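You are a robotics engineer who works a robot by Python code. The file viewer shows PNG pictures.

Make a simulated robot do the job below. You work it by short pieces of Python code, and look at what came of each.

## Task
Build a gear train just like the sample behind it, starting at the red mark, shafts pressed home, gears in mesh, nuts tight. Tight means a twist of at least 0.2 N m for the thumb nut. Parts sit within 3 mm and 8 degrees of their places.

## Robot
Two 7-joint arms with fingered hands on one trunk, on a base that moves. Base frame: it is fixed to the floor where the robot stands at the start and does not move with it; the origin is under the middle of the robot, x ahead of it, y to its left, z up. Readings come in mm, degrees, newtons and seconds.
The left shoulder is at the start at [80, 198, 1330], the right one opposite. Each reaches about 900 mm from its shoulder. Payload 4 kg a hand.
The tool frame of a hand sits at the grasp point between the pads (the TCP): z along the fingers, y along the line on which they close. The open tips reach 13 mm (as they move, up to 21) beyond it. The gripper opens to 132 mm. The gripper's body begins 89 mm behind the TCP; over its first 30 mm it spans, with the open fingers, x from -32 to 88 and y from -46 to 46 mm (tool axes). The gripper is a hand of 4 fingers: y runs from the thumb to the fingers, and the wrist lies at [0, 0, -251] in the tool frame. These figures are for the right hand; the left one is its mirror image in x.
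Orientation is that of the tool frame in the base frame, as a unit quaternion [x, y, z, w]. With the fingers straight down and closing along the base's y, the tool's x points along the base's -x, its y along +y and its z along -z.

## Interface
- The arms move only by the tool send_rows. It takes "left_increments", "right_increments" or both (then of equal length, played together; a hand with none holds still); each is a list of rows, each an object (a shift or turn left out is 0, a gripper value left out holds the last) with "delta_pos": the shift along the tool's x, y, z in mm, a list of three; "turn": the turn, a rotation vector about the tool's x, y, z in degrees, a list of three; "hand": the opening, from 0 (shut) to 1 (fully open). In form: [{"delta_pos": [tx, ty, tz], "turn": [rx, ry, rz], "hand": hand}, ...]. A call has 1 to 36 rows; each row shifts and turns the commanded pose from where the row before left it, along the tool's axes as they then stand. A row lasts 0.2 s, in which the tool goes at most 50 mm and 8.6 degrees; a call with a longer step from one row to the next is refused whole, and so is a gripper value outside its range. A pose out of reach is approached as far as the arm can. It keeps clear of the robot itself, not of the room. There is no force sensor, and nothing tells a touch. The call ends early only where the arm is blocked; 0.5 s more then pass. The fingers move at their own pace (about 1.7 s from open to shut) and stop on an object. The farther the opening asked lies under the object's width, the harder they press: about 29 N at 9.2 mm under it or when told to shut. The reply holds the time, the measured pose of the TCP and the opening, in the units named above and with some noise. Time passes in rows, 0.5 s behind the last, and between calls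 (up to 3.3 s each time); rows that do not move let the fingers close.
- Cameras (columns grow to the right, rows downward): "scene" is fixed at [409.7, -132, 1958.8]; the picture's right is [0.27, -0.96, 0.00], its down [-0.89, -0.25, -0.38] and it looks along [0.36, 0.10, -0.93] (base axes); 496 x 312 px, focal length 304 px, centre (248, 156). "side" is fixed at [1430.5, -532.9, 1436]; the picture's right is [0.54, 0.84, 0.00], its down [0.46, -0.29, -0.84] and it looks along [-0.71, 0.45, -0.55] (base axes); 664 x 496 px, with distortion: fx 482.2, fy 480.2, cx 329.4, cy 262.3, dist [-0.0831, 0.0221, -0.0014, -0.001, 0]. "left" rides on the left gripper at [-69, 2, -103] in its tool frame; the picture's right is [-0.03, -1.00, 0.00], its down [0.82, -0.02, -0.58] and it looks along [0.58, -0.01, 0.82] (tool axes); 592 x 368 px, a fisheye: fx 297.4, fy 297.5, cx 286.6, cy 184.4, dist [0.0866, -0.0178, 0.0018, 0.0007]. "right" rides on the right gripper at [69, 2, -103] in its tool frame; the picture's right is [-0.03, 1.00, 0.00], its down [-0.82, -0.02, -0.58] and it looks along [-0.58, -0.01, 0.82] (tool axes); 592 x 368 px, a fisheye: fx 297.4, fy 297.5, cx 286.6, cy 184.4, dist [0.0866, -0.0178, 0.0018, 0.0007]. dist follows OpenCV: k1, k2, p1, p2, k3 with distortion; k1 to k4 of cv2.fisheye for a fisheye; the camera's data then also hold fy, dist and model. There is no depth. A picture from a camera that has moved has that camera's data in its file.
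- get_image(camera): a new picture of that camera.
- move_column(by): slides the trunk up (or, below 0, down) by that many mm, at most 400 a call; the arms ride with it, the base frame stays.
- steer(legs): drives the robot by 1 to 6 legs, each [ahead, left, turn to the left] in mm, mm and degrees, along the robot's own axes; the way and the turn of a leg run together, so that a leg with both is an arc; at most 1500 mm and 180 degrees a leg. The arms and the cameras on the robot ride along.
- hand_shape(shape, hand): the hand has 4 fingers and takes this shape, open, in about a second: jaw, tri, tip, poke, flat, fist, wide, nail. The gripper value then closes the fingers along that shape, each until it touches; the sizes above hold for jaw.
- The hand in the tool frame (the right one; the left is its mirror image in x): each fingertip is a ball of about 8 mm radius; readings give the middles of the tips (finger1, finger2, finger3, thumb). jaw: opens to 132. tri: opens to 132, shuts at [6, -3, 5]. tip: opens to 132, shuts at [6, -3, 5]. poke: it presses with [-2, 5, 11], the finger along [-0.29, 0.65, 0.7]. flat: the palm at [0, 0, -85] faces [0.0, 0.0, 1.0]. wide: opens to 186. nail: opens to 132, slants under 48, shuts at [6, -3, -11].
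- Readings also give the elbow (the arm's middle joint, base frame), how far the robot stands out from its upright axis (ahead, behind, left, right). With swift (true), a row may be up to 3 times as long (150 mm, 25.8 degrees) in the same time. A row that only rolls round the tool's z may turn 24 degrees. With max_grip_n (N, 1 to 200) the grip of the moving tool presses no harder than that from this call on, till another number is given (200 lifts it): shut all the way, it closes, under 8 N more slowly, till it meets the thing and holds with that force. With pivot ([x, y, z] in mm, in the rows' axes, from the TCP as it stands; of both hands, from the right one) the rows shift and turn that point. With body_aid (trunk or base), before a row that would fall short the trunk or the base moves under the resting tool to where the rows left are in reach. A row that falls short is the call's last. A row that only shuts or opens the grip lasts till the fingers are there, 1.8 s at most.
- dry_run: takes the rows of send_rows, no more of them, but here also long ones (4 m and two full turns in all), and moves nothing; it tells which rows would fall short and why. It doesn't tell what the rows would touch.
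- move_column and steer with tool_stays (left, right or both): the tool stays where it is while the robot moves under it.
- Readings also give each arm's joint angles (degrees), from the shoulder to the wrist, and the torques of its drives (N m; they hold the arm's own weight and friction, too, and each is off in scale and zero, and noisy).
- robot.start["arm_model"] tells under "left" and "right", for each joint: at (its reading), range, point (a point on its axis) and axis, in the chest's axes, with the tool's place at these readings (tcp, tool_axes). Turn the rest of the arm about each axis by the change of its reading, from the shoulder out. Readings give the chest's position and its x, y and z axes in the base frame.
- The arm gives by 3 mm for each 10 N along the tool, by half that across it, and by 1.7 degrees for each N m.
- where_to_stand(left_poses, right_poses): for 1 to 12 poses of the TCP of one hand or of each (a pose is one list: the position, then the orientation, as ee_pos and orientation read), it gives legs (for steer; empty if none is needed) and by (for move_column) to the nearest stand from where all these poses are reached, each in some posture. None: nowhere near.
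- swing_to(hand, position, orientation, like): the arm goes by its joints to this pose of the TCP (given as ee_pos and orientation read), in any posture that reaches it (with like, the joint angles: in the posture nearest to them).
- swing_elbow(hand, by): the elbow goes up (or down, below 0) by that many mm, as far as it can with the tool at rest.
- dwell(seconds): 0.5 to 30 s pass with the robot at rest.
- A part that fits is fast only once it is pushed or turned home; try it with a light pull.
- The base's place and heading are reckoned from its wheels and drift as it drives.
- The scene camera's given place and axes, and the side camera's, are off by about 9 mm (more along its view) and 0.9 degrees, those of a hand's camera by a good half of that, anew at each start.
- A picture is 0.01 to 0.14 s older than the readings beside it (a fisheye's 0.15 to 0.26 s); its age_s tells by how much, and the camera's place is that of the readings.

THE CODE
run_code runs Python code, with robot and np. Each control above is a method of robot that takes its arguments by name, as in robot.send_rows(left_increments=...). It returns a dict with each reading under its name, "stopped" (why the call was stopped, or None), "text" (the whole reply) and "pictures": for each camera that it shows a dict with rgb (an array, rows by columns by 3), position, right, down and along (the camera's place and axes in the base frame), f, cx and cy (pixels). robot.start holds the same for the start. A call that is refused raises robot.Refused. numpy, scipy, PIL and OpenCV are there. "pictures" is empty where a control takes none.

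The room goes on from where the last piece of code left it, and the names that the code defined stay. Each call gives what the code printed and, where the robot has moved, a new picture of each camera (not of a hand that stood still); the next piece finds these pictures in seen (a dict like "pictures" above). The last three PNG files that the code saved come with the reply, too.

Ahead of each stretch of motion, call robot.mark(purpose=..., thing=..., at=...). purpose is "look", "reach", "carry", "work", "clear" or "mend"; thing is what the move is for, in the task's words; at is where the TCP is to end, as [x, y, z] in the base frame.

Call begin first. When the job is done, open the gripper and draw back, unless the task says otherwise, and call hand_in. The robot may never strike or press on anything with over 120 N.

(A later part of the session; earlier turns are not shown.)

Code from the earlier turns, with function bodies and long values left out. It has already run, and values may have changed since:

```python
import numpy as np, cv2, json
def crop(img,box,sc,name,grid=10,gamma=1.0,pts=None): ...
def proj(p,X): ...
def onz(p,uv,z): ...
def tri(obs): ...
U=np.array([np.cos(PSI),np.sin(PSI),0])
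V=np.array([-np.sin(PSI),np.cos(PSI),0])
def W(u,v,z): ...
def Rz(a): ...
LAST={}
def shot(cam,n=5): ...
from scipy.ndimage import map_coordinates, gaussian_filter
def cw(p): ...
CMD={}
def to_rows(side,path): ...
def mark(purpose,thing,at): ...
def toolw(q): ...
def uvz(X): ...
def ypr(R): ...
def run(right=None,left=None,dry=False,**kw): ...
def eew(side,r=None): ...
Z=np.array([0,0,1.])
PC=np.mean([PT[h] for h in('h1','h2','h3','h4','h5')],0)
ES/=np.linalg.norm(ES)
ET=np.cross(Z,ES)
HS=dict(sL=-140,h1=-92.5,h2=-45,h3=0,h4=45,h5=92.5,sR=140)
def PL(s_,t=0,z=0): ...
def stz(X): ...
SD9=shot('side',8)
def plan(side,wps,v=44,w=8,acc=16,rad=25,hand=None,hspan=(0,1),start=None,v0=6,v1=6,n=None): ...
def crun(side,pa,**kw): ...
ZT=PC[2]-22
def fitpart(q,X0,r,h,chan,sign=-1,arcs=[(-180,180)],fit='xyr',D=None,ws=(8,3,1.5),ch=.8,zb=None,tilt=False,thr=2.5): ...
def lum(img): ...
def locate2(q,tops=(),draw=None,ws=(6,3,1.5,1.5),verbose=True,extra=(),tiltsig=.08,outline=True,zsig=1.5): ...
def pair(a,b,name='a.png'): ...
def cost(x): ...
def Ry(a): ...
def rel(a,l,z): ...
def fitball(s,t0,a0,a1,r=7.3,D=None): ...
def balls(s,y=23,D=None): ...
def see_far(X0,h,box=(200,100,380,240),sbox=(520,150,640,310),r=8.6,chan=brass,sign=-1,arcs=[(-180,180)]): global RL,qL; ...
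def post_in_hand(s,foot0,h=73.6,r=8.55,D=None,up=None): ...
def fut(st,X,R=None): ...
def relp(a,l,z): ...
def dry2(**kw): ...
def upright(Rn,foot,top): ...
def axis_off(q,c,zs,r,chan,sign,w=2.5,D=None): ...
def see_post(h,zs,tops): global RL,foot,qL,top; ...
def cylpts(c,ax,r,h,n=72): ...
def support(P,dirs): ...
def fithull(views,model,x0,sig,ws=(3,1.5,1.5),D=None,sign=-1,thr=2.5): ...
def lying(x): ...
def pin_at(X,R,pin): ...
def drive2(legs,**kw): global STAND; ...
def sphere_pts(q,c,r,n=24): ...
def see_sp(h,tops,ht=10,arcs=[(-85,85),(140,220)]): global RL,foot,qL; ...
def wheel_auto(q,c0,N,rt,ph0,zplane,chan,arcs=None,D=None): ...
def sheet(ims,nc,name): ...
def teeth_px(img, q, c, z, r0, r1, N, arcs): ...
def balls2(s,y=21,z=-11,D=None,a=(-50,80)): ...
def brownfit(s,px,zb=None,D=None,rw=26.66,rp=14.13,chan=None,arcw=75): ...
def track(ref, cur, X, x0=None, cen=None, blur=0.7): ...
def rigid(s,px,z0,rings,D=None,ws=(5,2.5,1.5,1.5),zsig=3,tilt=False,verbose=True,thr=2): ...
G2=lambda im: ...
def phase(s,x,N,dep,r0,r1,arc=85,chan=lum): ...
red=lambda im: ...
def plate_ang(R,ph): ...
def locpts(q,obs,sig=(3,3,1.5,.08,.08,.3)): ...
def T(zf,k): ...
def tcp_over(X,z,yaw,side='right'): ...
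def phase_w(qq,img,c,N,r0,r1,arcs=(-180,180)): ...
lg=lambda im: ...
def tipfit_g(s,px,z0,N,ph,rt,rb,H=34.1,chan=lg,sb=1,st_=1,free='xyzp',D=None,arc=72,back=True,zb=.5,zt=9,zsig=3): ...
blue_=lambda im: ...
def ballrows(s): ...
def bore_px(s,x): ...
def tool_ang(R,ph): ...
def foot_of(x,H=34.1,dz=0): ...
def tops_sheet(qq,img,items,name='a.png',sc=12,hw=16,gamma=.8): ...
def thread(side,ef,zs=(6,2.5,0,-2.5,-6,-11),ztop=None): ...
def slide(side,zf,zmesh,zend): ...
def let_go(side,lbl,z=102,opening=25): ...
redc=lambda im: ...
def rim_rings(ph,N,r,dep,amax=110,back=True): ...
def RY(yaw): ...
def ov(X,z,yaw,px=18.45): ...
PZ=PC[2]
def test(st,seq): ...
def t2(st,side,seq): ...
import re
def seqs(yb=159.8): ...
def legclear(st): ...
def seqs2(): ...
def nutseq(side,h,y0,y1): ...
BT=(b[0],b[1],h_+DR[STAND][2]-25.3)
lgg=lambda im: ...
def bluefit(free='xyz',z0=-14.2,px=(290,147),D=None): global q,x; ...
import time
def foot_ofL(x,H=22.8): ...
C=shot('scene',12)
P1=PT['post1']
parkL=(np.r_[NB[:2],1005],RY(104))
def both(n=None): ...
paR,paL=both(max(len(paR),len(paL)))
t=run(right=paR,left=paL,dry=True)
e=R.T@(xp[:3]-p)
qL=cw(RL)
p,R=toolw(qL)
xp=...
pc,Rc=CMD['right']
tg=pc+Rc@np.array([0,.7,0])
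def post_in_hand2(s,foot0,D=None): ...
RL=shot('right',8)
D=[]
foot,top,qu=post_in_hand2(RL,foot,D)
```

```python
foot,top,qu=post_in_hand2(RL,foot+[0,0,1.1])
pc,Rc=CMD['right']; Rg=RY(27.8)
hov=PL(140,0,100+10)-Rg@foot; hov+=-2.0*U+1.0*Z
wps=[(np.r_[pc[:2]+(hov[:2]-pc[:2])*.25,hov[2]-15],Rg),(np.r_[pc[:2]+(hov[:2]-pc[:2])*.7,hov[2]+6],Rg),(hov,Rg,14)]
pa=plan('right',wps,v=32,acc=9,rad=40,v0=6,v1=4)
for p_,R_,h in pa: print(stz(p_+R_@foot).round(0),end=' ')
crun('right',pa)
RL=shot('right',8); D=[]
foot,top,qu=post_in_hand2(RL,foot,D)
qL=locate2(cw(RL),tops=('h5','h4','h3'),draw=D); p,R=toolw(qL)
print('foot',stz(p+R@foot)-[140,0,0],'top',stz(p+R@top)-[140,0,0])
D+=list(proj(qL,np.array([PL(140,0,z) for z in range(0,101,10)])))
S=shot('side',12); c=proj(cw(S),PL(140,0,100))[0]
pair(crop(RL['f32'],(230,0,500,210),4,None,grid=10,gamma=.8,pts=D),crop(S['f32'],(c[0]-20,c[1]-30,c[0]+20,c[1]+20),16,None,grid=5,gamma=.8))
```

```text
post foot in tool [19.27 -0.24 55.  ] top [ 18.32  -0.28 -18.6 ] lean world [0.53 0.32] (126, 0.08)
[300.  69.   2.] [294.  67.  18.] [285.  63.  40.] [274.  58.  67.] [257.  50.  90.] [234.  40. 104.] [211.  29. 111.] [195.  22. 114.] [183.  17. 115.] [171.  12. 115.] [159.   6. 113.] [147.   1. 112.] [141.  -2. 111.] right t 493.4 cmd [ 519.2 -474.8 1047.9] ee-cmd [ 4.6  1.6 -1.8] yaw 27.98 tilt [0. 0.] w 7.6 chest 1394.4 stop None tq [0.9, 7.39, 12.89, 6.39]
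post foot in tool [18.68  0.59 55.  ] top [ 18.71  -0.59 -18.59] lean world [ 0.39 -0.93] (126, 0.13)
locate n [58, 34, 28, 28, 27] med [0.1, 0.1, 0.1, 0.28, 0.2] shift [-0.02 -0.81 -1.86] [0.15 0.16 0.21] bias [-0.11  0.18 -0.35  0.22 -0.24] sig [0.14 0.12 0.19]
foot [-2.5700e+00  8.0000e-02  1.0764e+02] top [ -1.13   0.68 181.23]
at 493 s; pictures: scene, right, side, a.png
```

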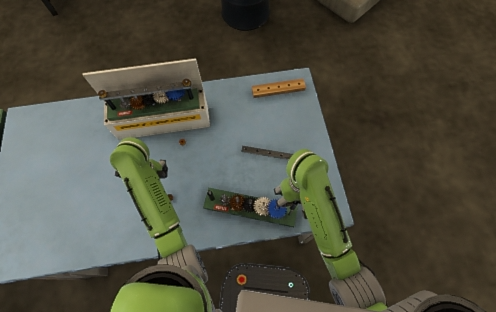

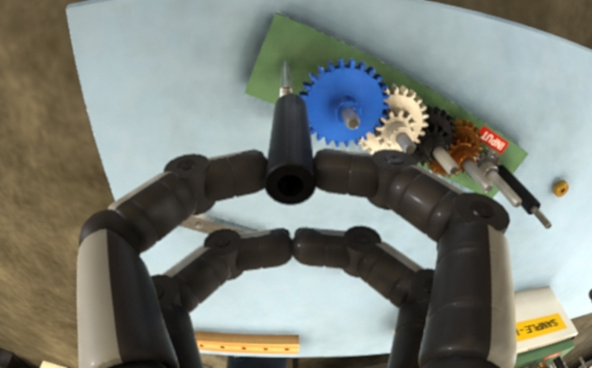

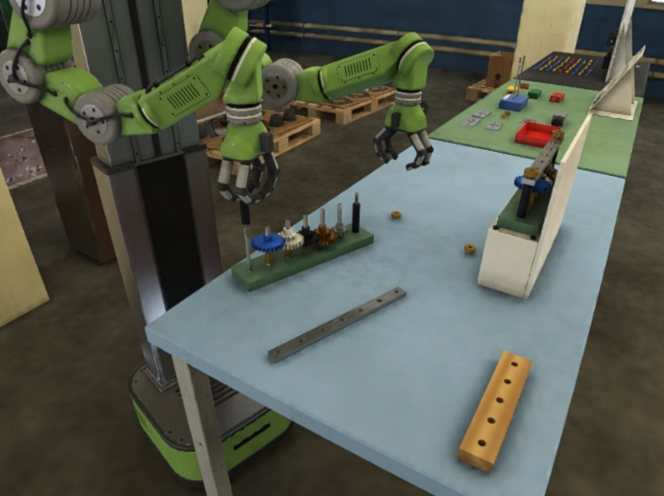

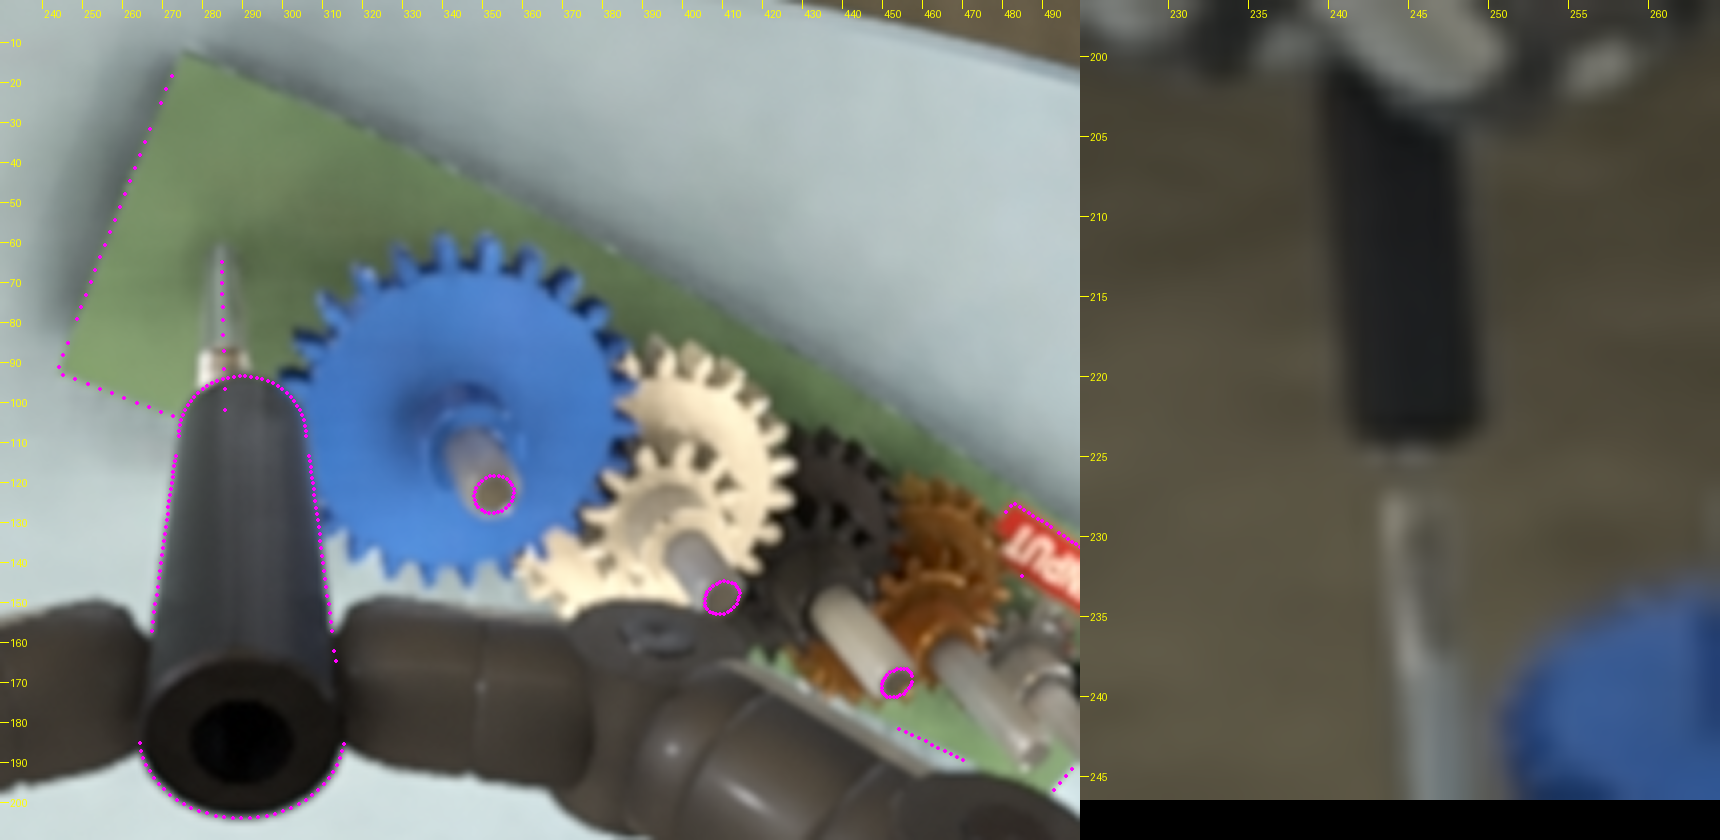

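```python
def chk_post(h,zs):
    S=shot('side',16); Sw=cw(S); D=[]; c=PL(HS[h])
    a,w,e=axis_off(Sw,c,PC[2]+np.array(zs),8.3,lum(S['f32']),1,D=D); print('post',a.round(2),w.round(2),e)
    a2,w,e=axis_off(Sw,c,PC[2]+np.array([50,55,60,65,70,85,90,95]),3.7,lum(S['f32']),-1,D=D); print('stud',a2.round(2),w.round(2))
    a3,w,e3=axis_off(qL,c,PC[2]+np.array([20,30,40,50,60,70,75]),3.8,RL['f32'],0); print('stud in hand picture',a3.round(2),w.round(2),e3)
    return a,a2,e,a3,e3
a,a2,e,a3,e3=chk_post('sR',[111,114,118,125,132,140])
ef=stz(p+R@foot)-[140,0,0]; print('predicted side',ef[:2]@e,'hand',ef[:2]@e3)
```

```text
post [1.83 1.65 1.77 1.83 1.72 1.95] [7.9  8.09 8.19 8.09 7.95 7.82] [-0.89890821  0.43813701]
stud [-1.06 -0.26  0.2  -1.23  0.2  -1.71 -1.84 -1.74] [2.39 3.01 3.35 1.74 3.36 2.01 2.17 2.01]
stud in hand picture [-0.   -0.05  0.23  0.14 -0.03  0.11  0.04] [3.57 3.83 4.51 4.53 4.26 4.01 4.05] [-0.91354674 -0.40673377]
predicted side 2.345245049634807 hand 2.315276417796315
at 493 s; pictures: none, as the robot has not moved
```

```python
pc,Rc=CMD['right']
Rn=upright(R,foot,top)@R.T@Rc; print(ypr(Rn))
fc=pc+Rc@foot-ef[0]*ES-ef[1]*ET   # commanded foot, corrected
rows=[(fc+(zf-ef[2])*Z-Rn@foot,Rn,None) for zf in(106,104,102,100,98,95,91,86)]
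run(right=rows)
RL=shot('right',8); D=[]
foot,top,qu=post_in_hand2(RL,foot,D)
qL=locate2(cw(RL),tops=('h5','h4','h3'),draw=D); p,R=toolw(qL)
print('foot',stz(p+R@foot)-[140,0,0],'top',stz(p+R@top)-[140,0,0])
D+=list(proj(qL,np.array([PL(140,0,z) for z in range(0,101,10)])))
S=shot('side',12); c=proj(cw(S),PL(140,0,100))[0]
pair(crop(RL['f32'],(230,0,500,210),4,None,grid=10,gamma=.8,pts=D),crop(S['f32'],(c[0]-20,c[1]-30,c[0]+20,c[1]+20),16,None,grid=5,gamma=.8))
```

```text
yaw 27.80 tilt [ 0.03 -1.21]
right t 495.5 cmd [ 518.2 -476.  1026.2] ee-cmd [ 4.3 -0.8 -1.5] yaw 27.73 tilt [-0.26 -1.12] w 3.7 chest 1394.3 stop None tq [0.2, 6.8, 12.22, 6.2]
post foot in tool [21.08  3.11 54.96] top [ 21.15   0.35 -18.58] lean world [ 0.75 -0.71] (37, 0.55)
locate n [47, 35, 28, 27, 26] med [0.09, 0.11, 0.17, 0.64, 0.31] shift [-0.4  -0.78 -1.42] [0.2  0.11 0.07] bias [-0.03  0.1  -0.22 -0.16 -0.46] sig [0.12 0.11 0.19]
foot [-0.53 -3.7  87.47] top [  0.72  -2.67 161.06]
at 496 s; pictures: scene, right, side, a.png
```

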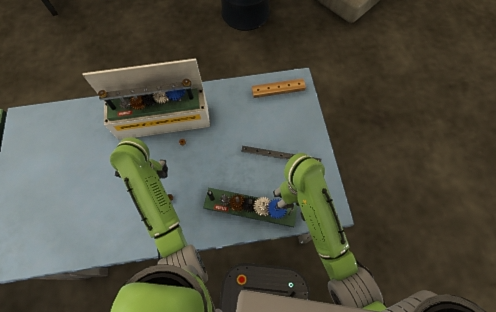

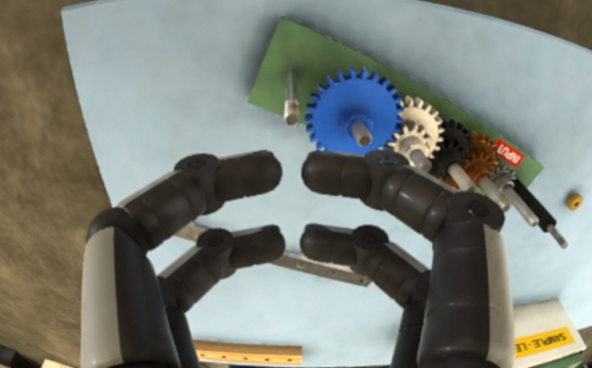

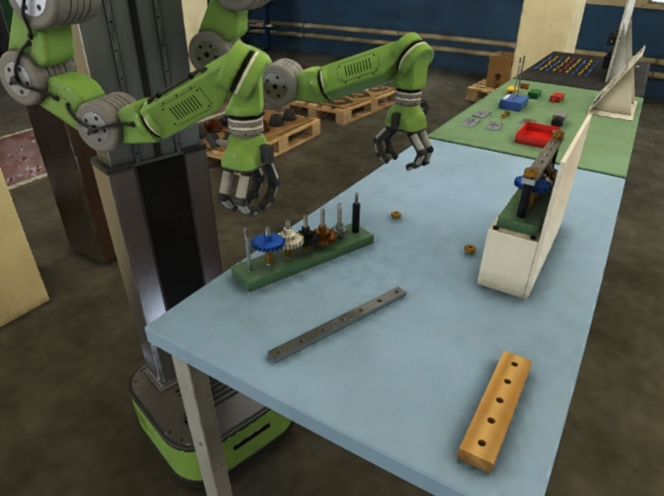

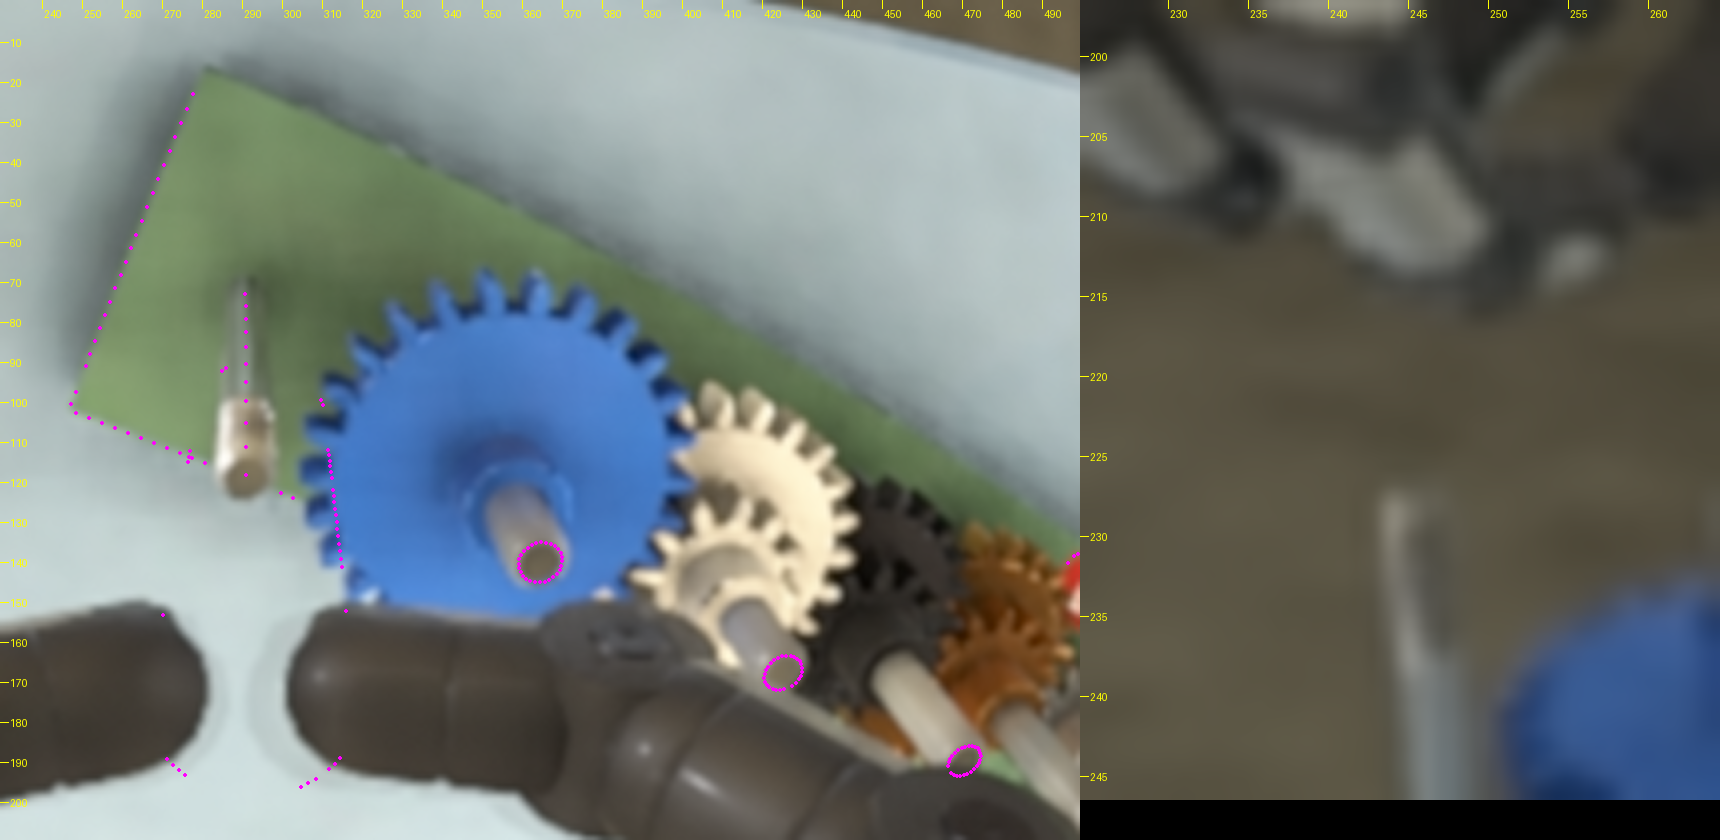

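```python
S2=shot('side',16); C2=shot('scene',16); L2=shot('left',8); R2=shot('right',8)
crop(S2['f32'],(60,250,400,496),4,'a.png',grid=20,gamma=.55)
crop(C2['f32'],(150,180,420,312),5,'b.png',grid=20,gamma=.55)
d=np.abs(gaussian_filter(S2['f32'],(.7,.7,0))-gaussian_filter(S['f32'],(.7,.7,0))).sum(2)
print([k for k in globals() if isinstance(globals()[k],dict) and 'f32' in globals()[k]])
```

```text
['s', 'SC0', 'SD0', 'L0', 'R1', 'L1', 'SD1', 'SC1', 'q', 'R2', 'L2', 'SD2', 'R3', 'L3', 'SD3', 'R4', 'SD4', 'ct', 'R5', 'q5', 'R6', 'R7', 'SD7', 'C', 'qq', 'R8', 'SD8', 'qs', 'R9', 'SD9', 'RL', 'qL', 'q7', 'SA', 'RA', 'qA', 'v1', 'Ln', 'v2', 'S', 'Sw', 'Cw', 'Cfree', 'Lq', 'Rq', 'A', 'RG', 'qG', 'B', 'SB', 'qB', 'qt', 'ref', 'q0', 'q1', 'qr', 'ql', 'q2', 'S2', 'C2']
at 496 s; pictures: a.png, b.png
```

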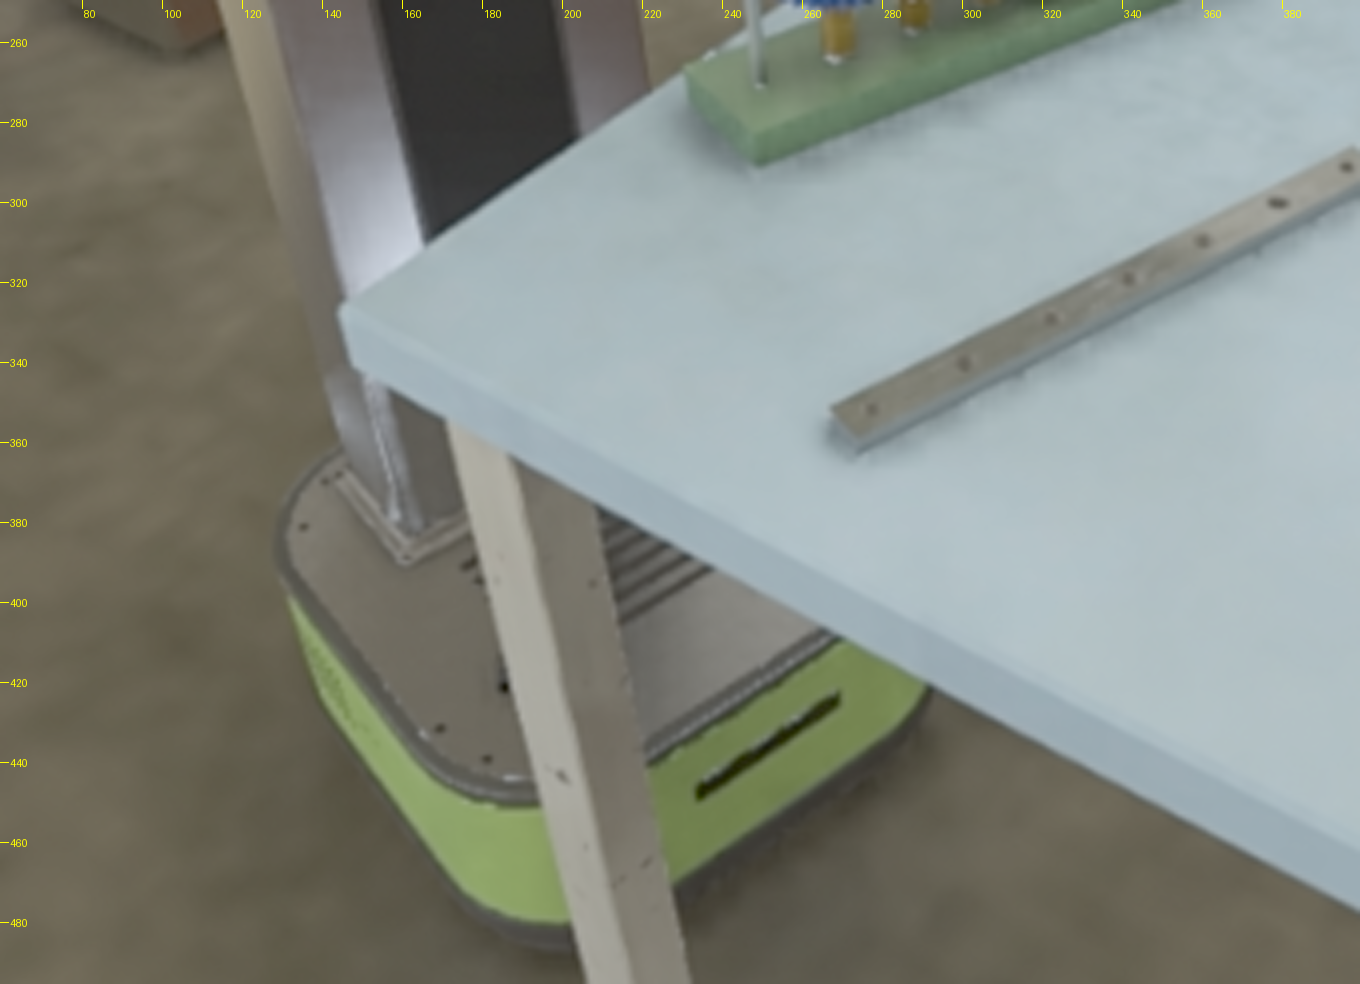

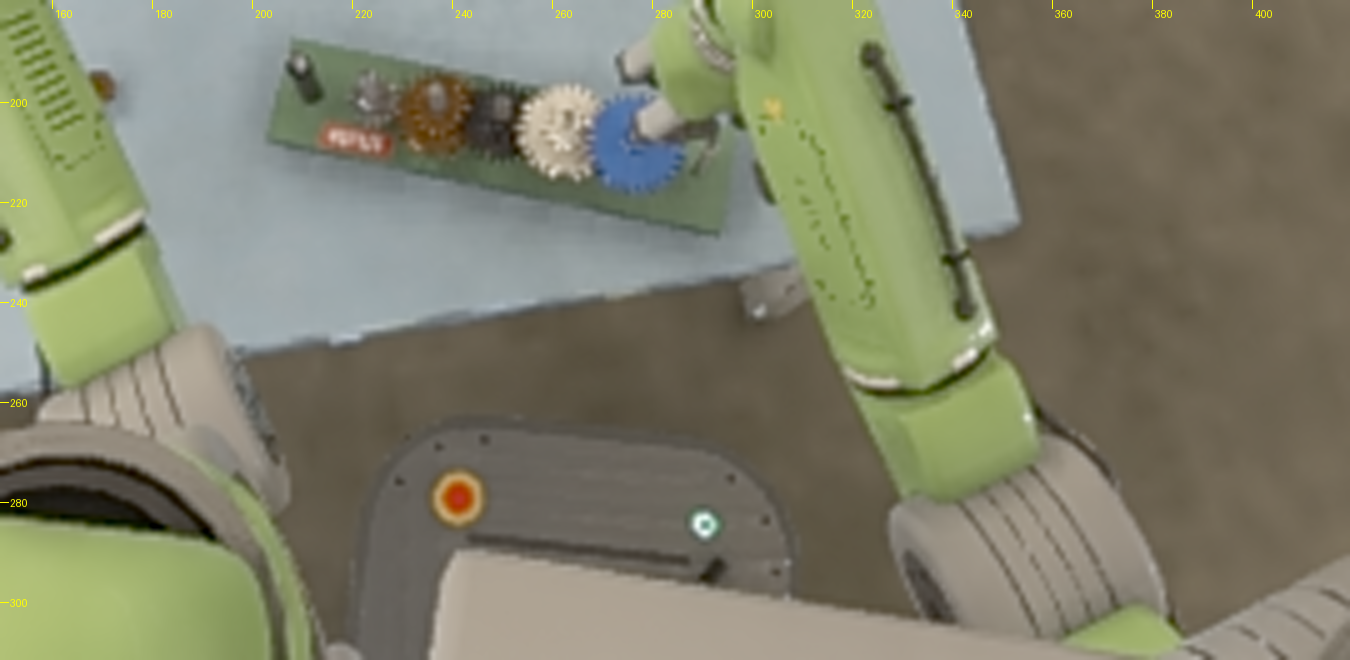

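```python
pair(crop(C['f32'],(265,265,315,312),14,None,grid=5,gamma=.55),crop(C2['f32'],(265,265,315,312),14,None,grid=5,gamma=.55))
im1=crop(SD9['f32'],(160,390,230,450),10,None,grid=5,gamma=.55); im2=crop(S2['f32'],(160,390,230,450),10,None,grid=5,gamma=.55)
sheet([im1,im2],2,'b.png')
X=tri([(cw(C2),(292.6,292.2)),(cw(S2),(185.3,421))]); print(X)
print(LAST['text'])
```

```text
(array([ 412.9264594 , -370.65670977,  250.82154213]), [array([0.3, 0.2]), array([ 0.6, -0.1])])
t: 495.5
left_ee_pos: [575.6, 199.0, 1005.0]
left_orientation: [0.806, -0.592, 0.0, 0.003]
left_width: 49.3
left_shape: nail
left_fingertips: [[-17.8, 32.4, -9.1], [17.7, 32.0, -10.1], [17.6, -33.7, -9.8], [-18.1, -33.0, -10.3]]
left_joint angles: [33.4, -29.2, 85.0, 54.7, 123.2, 143.8, -86.0]
left_joint torques: [1.32, 7.71, 12.83, 6.77, -0.32, -0.19, -0.02]
left_elbow: [369.4, -18.9, 1183.1]
right_ee_pos: [668.6, -224.9, 1024.7]
right_orientation: [-0.267, 0.964, -0.01, 0.0]
right_width: 3.7
right_shape: nail
right_fingertips: [[18.1, 5.1, -14.1], [-18.2, 5.7, -13.4], [-17.4, -6.1, -14.6], [19.6, -7.1, -13.2]]
right_joint angles: [-29.4, -31.7, 81.1, 67.7, 106.6, 161.8, 28.7]
right_joint torques: [0.2, 6.8, 12.22, 6.2, -0.06, 0.02, -0.01]
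right_elbow: [453.5, -417.4, 1169.3]
right joints allow a turn about the tool's z of: [140.0, -210.0]
trunk travel left (down, up): [-800.0, 40.0]
robot x, y, heading: [282.6, -282.4, 13.1]
stands out: [475.0, 275.0, 500.0, 318.0]
chest position: [285.1, -281.7, 1394.3]
chest axes: [[0.9735, 0.2285, -0.0019], [-0.2285, 0.9735, -0.0008], [0.0016, 0.0012, 1.0]]
at 496 s; pictures: a.png, b.png
```

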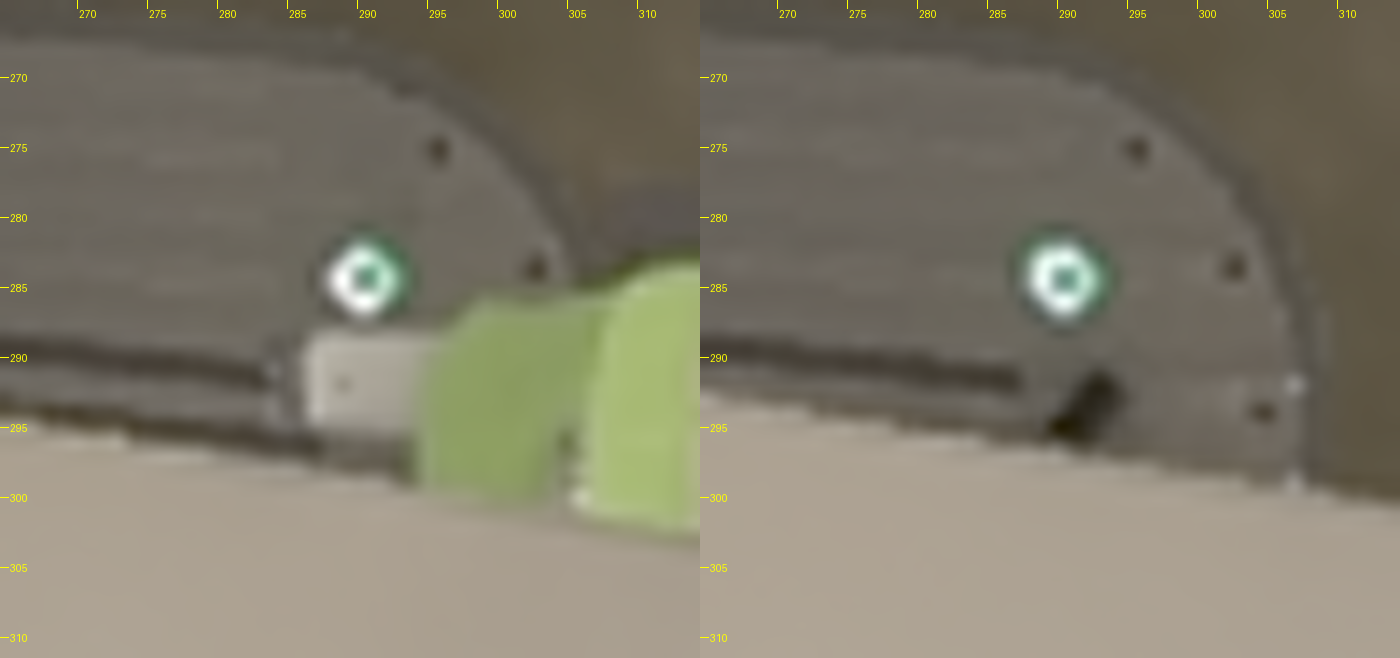

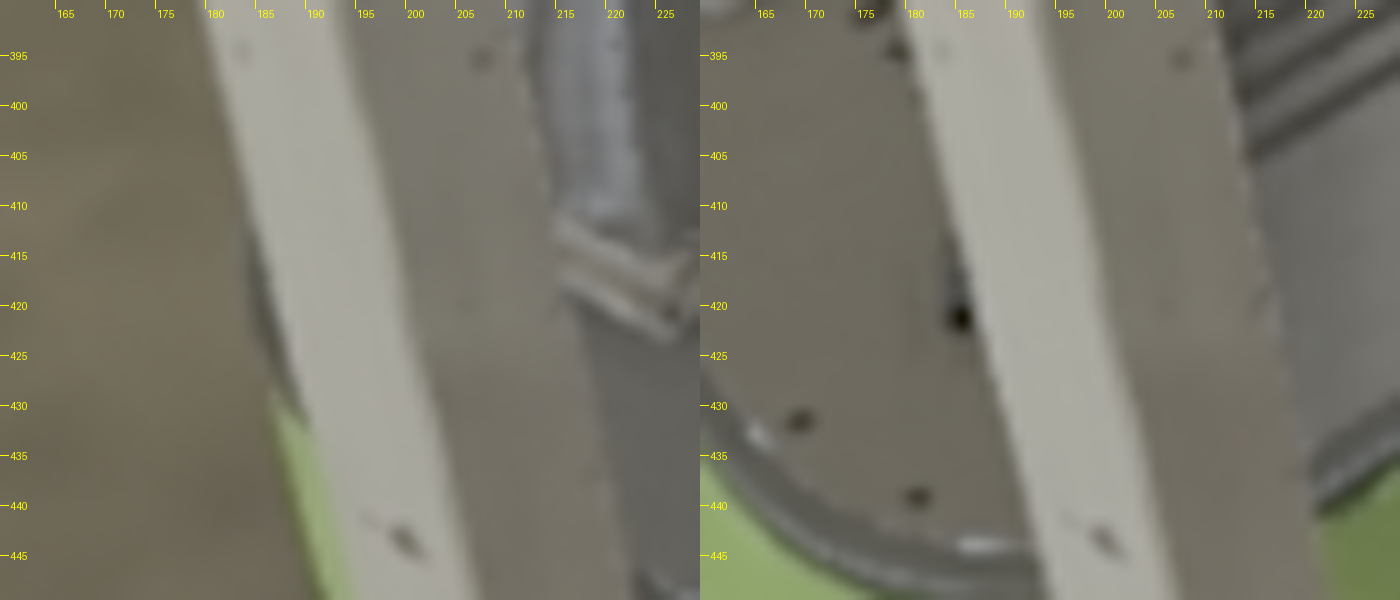

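```python
f0=np.array([18.68,.59,55.]); print('foot would be',stz(p+R@f0)-[140,0,0],stz(p+R@np.array([18.71,-.59,-18.6]))-[140,0,0])
print(BT)
def rob(X): d=Rz(-BT[2])@np.array([X@U-BT[0],X@V-BT[1],X[2]]); return d
Xe=X[0]; print(uvz(Xe),rob(Xe))
for px in((293.2,292),(290.5,295.3)): print(rob(np.ravel(onz(cw(C2),np.array([px]),250))))
for px in((295.7,275.2),(302.7,283.6),(304.8,294),(290.4,284.3),(241,279)): print(px,rob(np.ravel(onz(cw(C2),np.array([px]),242))).round(0))
print(rob(tri([(cw(C2),(304.8,294)),(cw(S2),(169.3,431.6))])[0]),rob(tri([(cw(C2),(302.7,283.6)),(cw(S2),(181.1,439.3))])[0]),tri([(cw(C2),(302.7,283.6)),(cw(S2),(181.1,439.3))])[1])
```

```text
foot would be [ 0.8  -0.49 87.46] [ 5.8000e-01 -6.0000e-02  1.6107e+02]
(np.float64(155.5), np.float64(-343.1), np.float64(-15.429367797289432))
[ 214.9 -511.6  250.8] [ 102.09704357 -146.59198723  250.82154213]
[ 104.08408744 -148.21643266  250.        ]
[  87.31473704 -135.14463813  250.        ]
(295.7, 275.2) [ 186. -159.  242.]
(302.7, 283.6) [ 149. -197.  242.]
(304.8, 294) [ 100. -209.  242.]
(290.4, 284.3) [ 139. -133.  242.]
(241, 279) [139. 125. 242.]
[ 101.80190422 -205.22459153  249.6184451 ] [ 149.97429493 -192.83721683  250.25992203] [array([-0.5, -0.3]), array([-1. ,  0.1])]
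at 496 s; pictures: none, as the robot has not moved
```

```python
def wrob(d): return W(BT[0],BT[1],0)+Rz(BT[2]+25.3)@np.array(d,float)
def Rrob(ang): # tool down, tool x at this angle in the robot frame
    a=np.radians(ang); xx=np.array([np.cos(a),np.sin(a),0]); zz=-Z; return Rz(BT[2]+25.3)@np.c_[xx,np.cross(zz,xx),zz]
print(rob(wrob([74,-125,250])))
print('column corner',rob(np.ravel(onz(cw(S2),np.array([[161,389.]]),245))),rob(np.ravel(onz(cw(S2),np.array([[143,368.]]),245))))
def dfull(side,wps): return robot.dry_run(**{side+'_increments':to_rows(side,[(w[0],w[1],None) for w in wps])})['text'].split('\n')[0]
for z in(400,300,260,243):
    for ang in(-38,142):
        t=dfull('right',[(wrob([74,-125,z]),Rrob(ang))]); print(z,ang,t[t.find('(row'):][:330])
```

```text
[  74. -125.  250.]
column corner [ -71.59887057 -140.93201684  245.        ] [-200.39843523 -142.62858803  245.        ]
400 -38 (row 1: joint 5 at its end (1 is at the shoulder); short by 206.0 mm and 36.0 degrees; the last pose is in reach with the trunk moved by -150.0 mm; with body_aid the robot looks for a place from which the rows are in reach)
400 142 (row 1: joint 3, 5 at its end (1 is at the shoulder); short by 190.0 mm and 15.0 degrees; the last pose is in reach with the trunk moved by -150.0 mm; with body_aid the robot looks for a place from which the rows are in reach)
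300 -38 (row 1: joint 5 at its end (1 is at the shoulder); short by 306.0 mm and 48.0 degrees; the last pose is in reach with the trunk moved by -250.0 mm; with body_aid the robot looks for a place from which the rows are in reach)
300 142 (row 1: joint 5 at its end (1 is at the shoulder); short by 305.0 mm and 21.0 degrees; the last pose is in reach with the trunk moved by -250.0 mm; with body_aid the robot looks for a place from which the rows are in reach)
260 -38 (row 1: joint 3, 5 at its end (1 is at the shoulder); short by 321.0 mm and 48.0 degrees; the last pose is in reach with the trunk moved by -300.0 mm; with body_aid the robot looks for a place from which the rows are in reach)
260 142 (row 1: joint 3, 5 at its end (1 is at the shoulder); short by 332.0 mm and 23.0 degrees; the last pose is in reach with the trunk moved by -300.0 mm; with body_aid the robot looks for a place from which the rows are in reach)
243 -38 (row 1: joint 3, 5 at its end (1 is at the shoulder); short by 339.0 mm and 50.0 degrees; no clear posture reaches the last pose from here; with body_aid the robot looks for a place from which the rows are in reach)
243 142 (row 1: joint 5 at its end (1 is at the shoulder); short by 360.0 mm and 24.0 degrees; no clear posture reaches the last pose from here; with body_aid the robot looks for a place from which the rows are in reach)
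at 496 s; pictures: scene, side
```

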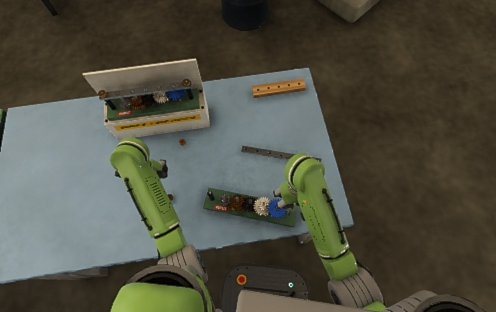

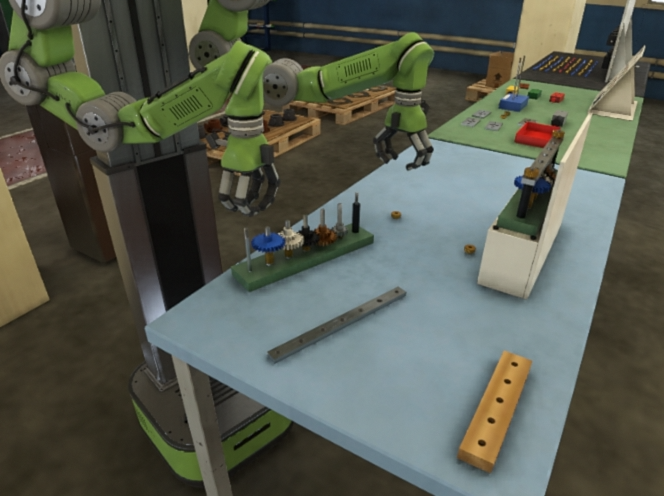

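```python
def reach(side,p_,R_):
    t=dfull(side,[(p_,R_)])
    if t.startswith('every'): return 0.
    m=re.search(r'the last pose is in reach with the trunk moved by (-?[\d.]+)',t)
    if m: return float(m.group(1))
    if 'another posture of the arm reaches' in t: return 1.
    return None
t0=time.time()
for z in(256,253,250,248,246): print(z,reach('right',wrob([74,-125,z]),Rrob(-38)),reach('right',wrob([74,-125,z]),Rrob(142)),round(time.time()-t0))
print('world z vs reading',eew('right')[0][2],LAST['right_ee_pos'][2],toolw(cw(R2))[0][2])
pair(crop(C2['f32'],(275,262,315,305),16,None,grid=5,gamma=.55),crop(S2['f32'],(155,410,200,452),16,None,grid=5,gamma=.55))
```

```text
256 -300.0 -300.0 1
253 -300.0 -300.0 2
250 None None 5
248 None None 7
246 None None 9
world z vs reading 1024.7 1024.7 1025.573694072143
at 496 s; pictures: scene, side, a.png
```

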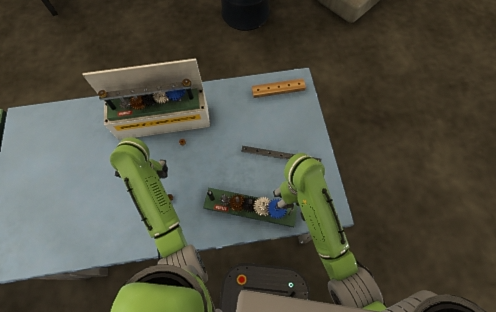

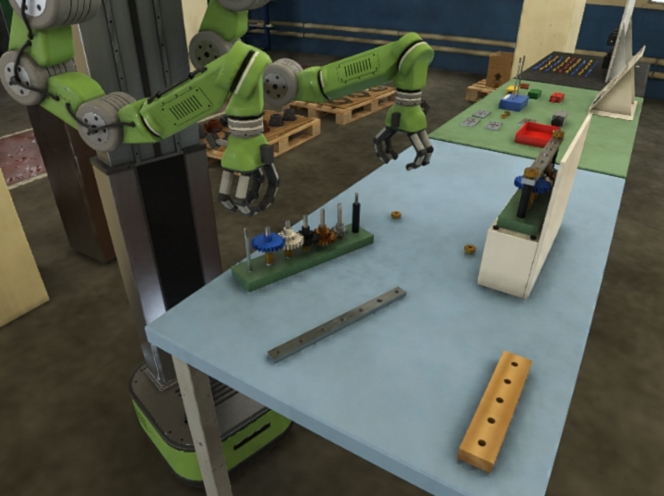

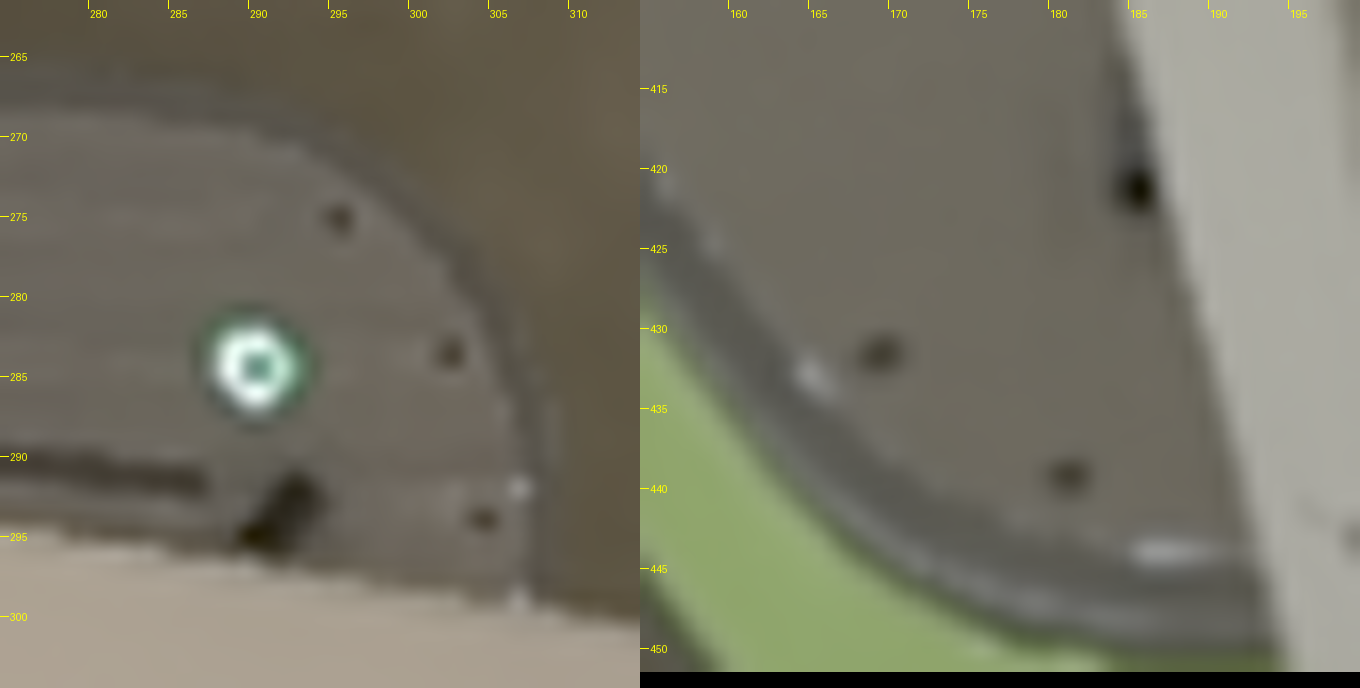

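```python
pr,Rr=CMD['right']; pl,Rl=CMD['left']
print(rob(pr),rob(pl))
shL=wrob([79,197,0])
def arcL(a,z=None): 
    p_=shL+Rz(a)@(pl-shL); return (p_,Rz(a)@Rl)
def both(n=None):
    paL=plan('left',[arcL(a) for a in(12,24,36,48,60,68)],v=42,acc=12,rad=60,n=n)
    paR=plan('right',[(wrob([215,-105,1015]),Rrob(-115)),(wrob([120,-115,940]),Rrob(-70)),(wrob([88,-133,870]),Rrob(-38))],v=36,acc=12,rad=60,hand=40/132,hspan=(.2,.9),n=n)
    return paR,paL
paR,paL=both(); paR,paL=both(max(len(paR),len(paL)))
print(len(paR),run(right=paR,left=paL,dry=True)); print(uvz(paL[-1][0]),rob(paL[-1][0]))
print(dry2(right=[paR[i] for i in(3,6,9,12,len(paR)-1)]+[(wrob([76,-126,z]),Rrob(-38)) for z in(830,780,735,715,700)]))
crop(C2['f32'],(0,200,250,312),5,'a.png',grid=20,gamma=.55,pts=proj(cw(C2),np.array([np.r_[paL[-1][0][:2],z] for z in(1005,800,600,500,0)])))
crop(S2['f32'],(150,0,480,260),4,'b.png',grid=20,gamma=.55,pts=proj(cw(S2),np.array([np.r_[paL[-1][0][:2],z] for z in(1005,800,600,500,0)])))
```

```text
[ 384.94759632  -31.62570405 1026.23009585] [ 391.26013284  401.7019161  1005.        ]
18 every row is in reach
[ 311.3  198.2 1005. ] [   6.17839301  563.20524105 1005.        ]
every row is in reach
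at 496 s; pictures: scene, side, a.png, b.png
```

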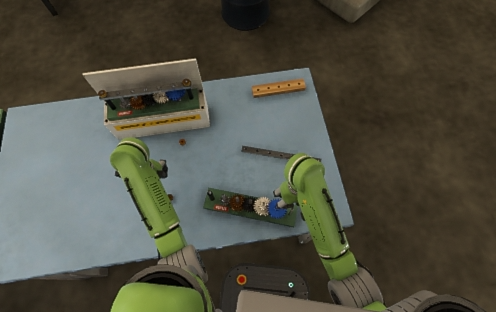

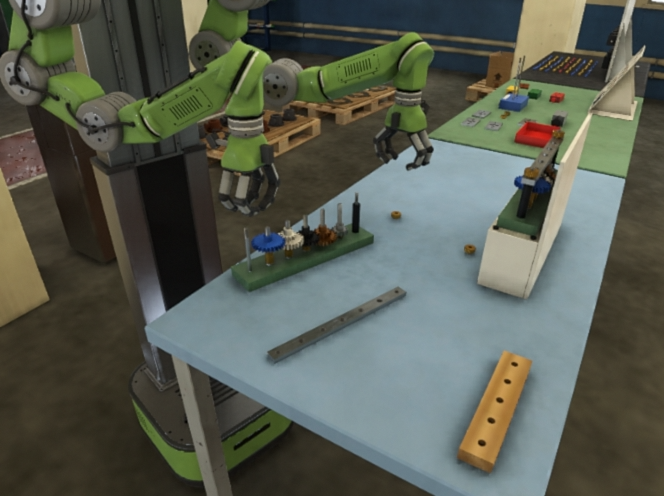

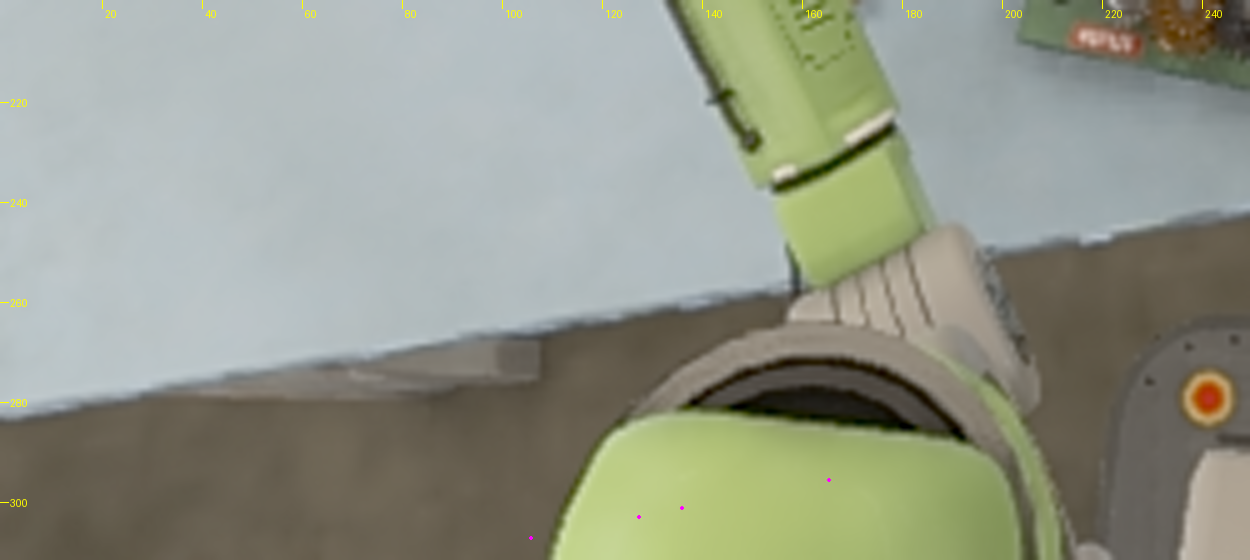

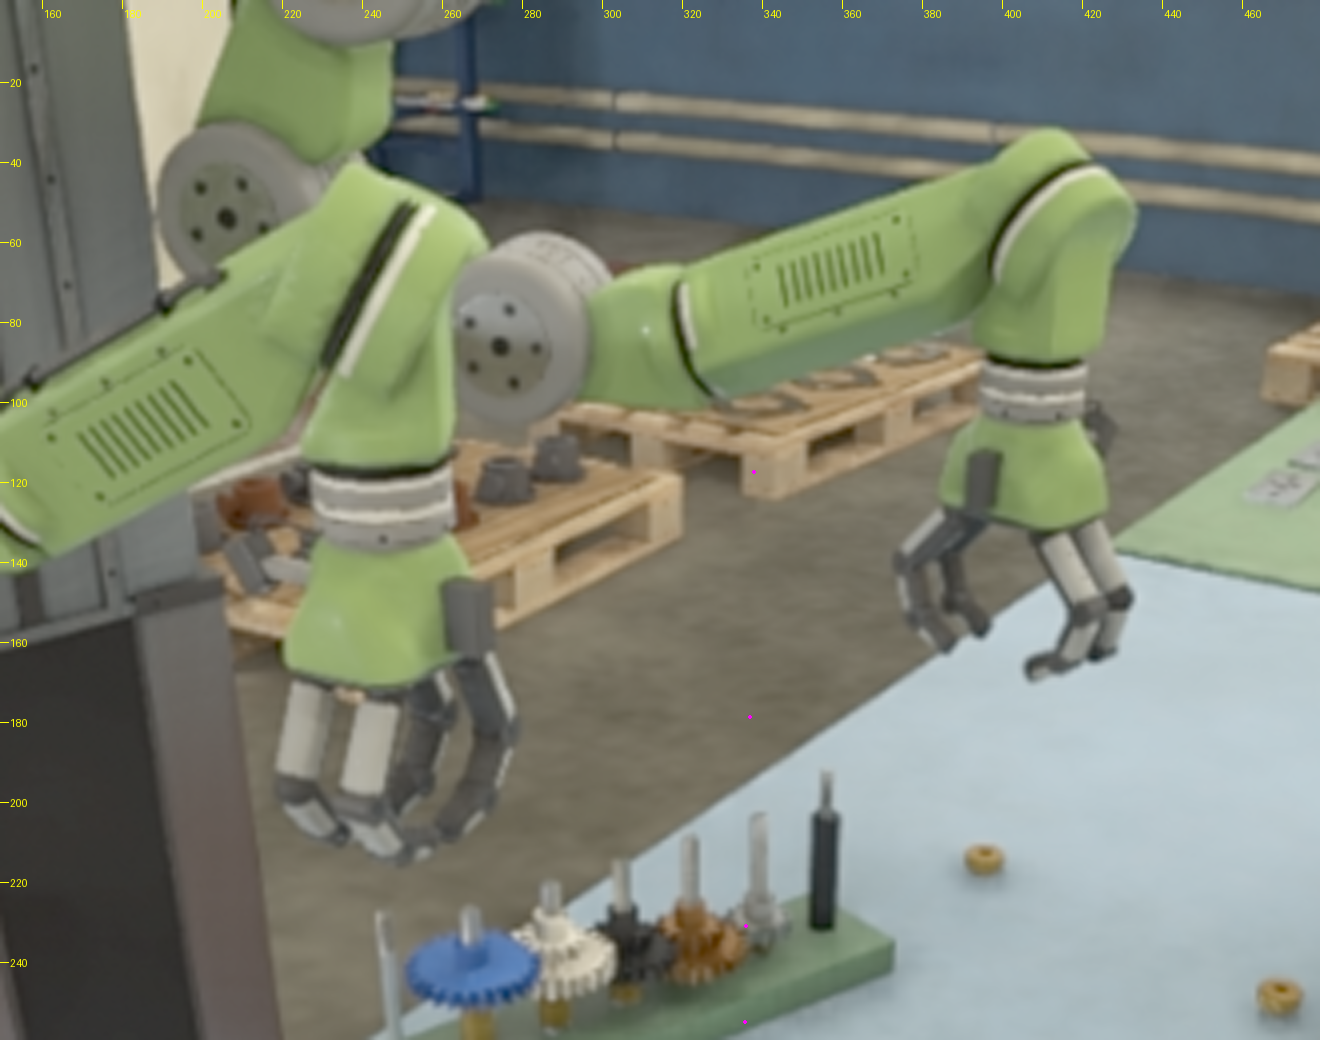

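```python
mark('mend','dropped post on the base deck',wrob([74,-125,253]))
run(right=paR,left=paL)
print(LAST['text'])
```

```text
right t 500.8 cmd [ 204.9 -494.7  870. ] ee-cmd [2.1 2.  0.7] yaw 151.70 tilt [ 0.01 -0.16] w 37.6 chest 1388.3 stop None tq [0.45, -4.8, 3.28, 6.06]
left t 500.8 cmd [ 311.3  198.2 1005. ] ee-cmd [4.5 1.3 1. ] yaw 171.73 tilt [-0.12 -0.2 ] w 49.3 chest 1388.3 stop None tq [0.87, 8.58, 12.48, 6.74]
t: 500.8
left_ee_pos: [164.0, 270.5, 1006.0]
left_orientation: [0.999, -0.044, 0.0, 0.002]
left_width: 49.3
left_shape: nail
left_fingertips: [[-17.8, 32.4, -9.1], [17.7, 32.0, -10.1], [17.6, -33.7, -9.8], [-18.1, -33.0, -10.3]]
left_joint angles: [100.7, -28.8, 85.3, 54.9, 121.9, 145.3, -87.1]
left_joint torques: [0.87, 8.58, 12.48, 6.74, -0.36, -0.22, 0.04]
left_elbow: [283.7, -0.3, 1180.9]
right_ee_pos: [399.1, -389.5, 870.7]
right_orientation: [0.976, -0.217, 0.001, 0.001]
right_width: 37.6
right_shape: nail
right_fingertips: [[17.7, 28.0, -10.5], [-17.4, 27.8, -10.4], [-18.0, -28.4, -10.4], [18.7, -28.0, -10.8]]
right_joint angles: [-82.3, -61.2, 17.7, 132.6, 145.3, 108.4, -4.2]
right_joint torques: [0.45, -4.8, 3.28, 6.06, -0.16, 0.12, -0.04]
right_elbow: [426.7, -694.5, 1160.0]
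left joints allow a turn about the tool's z of: [90.0, -270.0]
right joints allow a turn about the tool's z of: [180.0, -160.0]
trunk travel left (down, up): [-800.0, 40.0]
robot x, y, heading: [282.6, -282.4, 13.1]
stands out: [275.0, 275.0, 647.0, 497.0]
chest position: [282.8, -283.3, 1388.3]
chest axes: [[0.9735, 0.2285, 0.0], [-0.2285, 0.9735, -0.0002], [-0.0001, 0.0002, 1.0]]
at 501 s; pictures: scene, right, left, side
```

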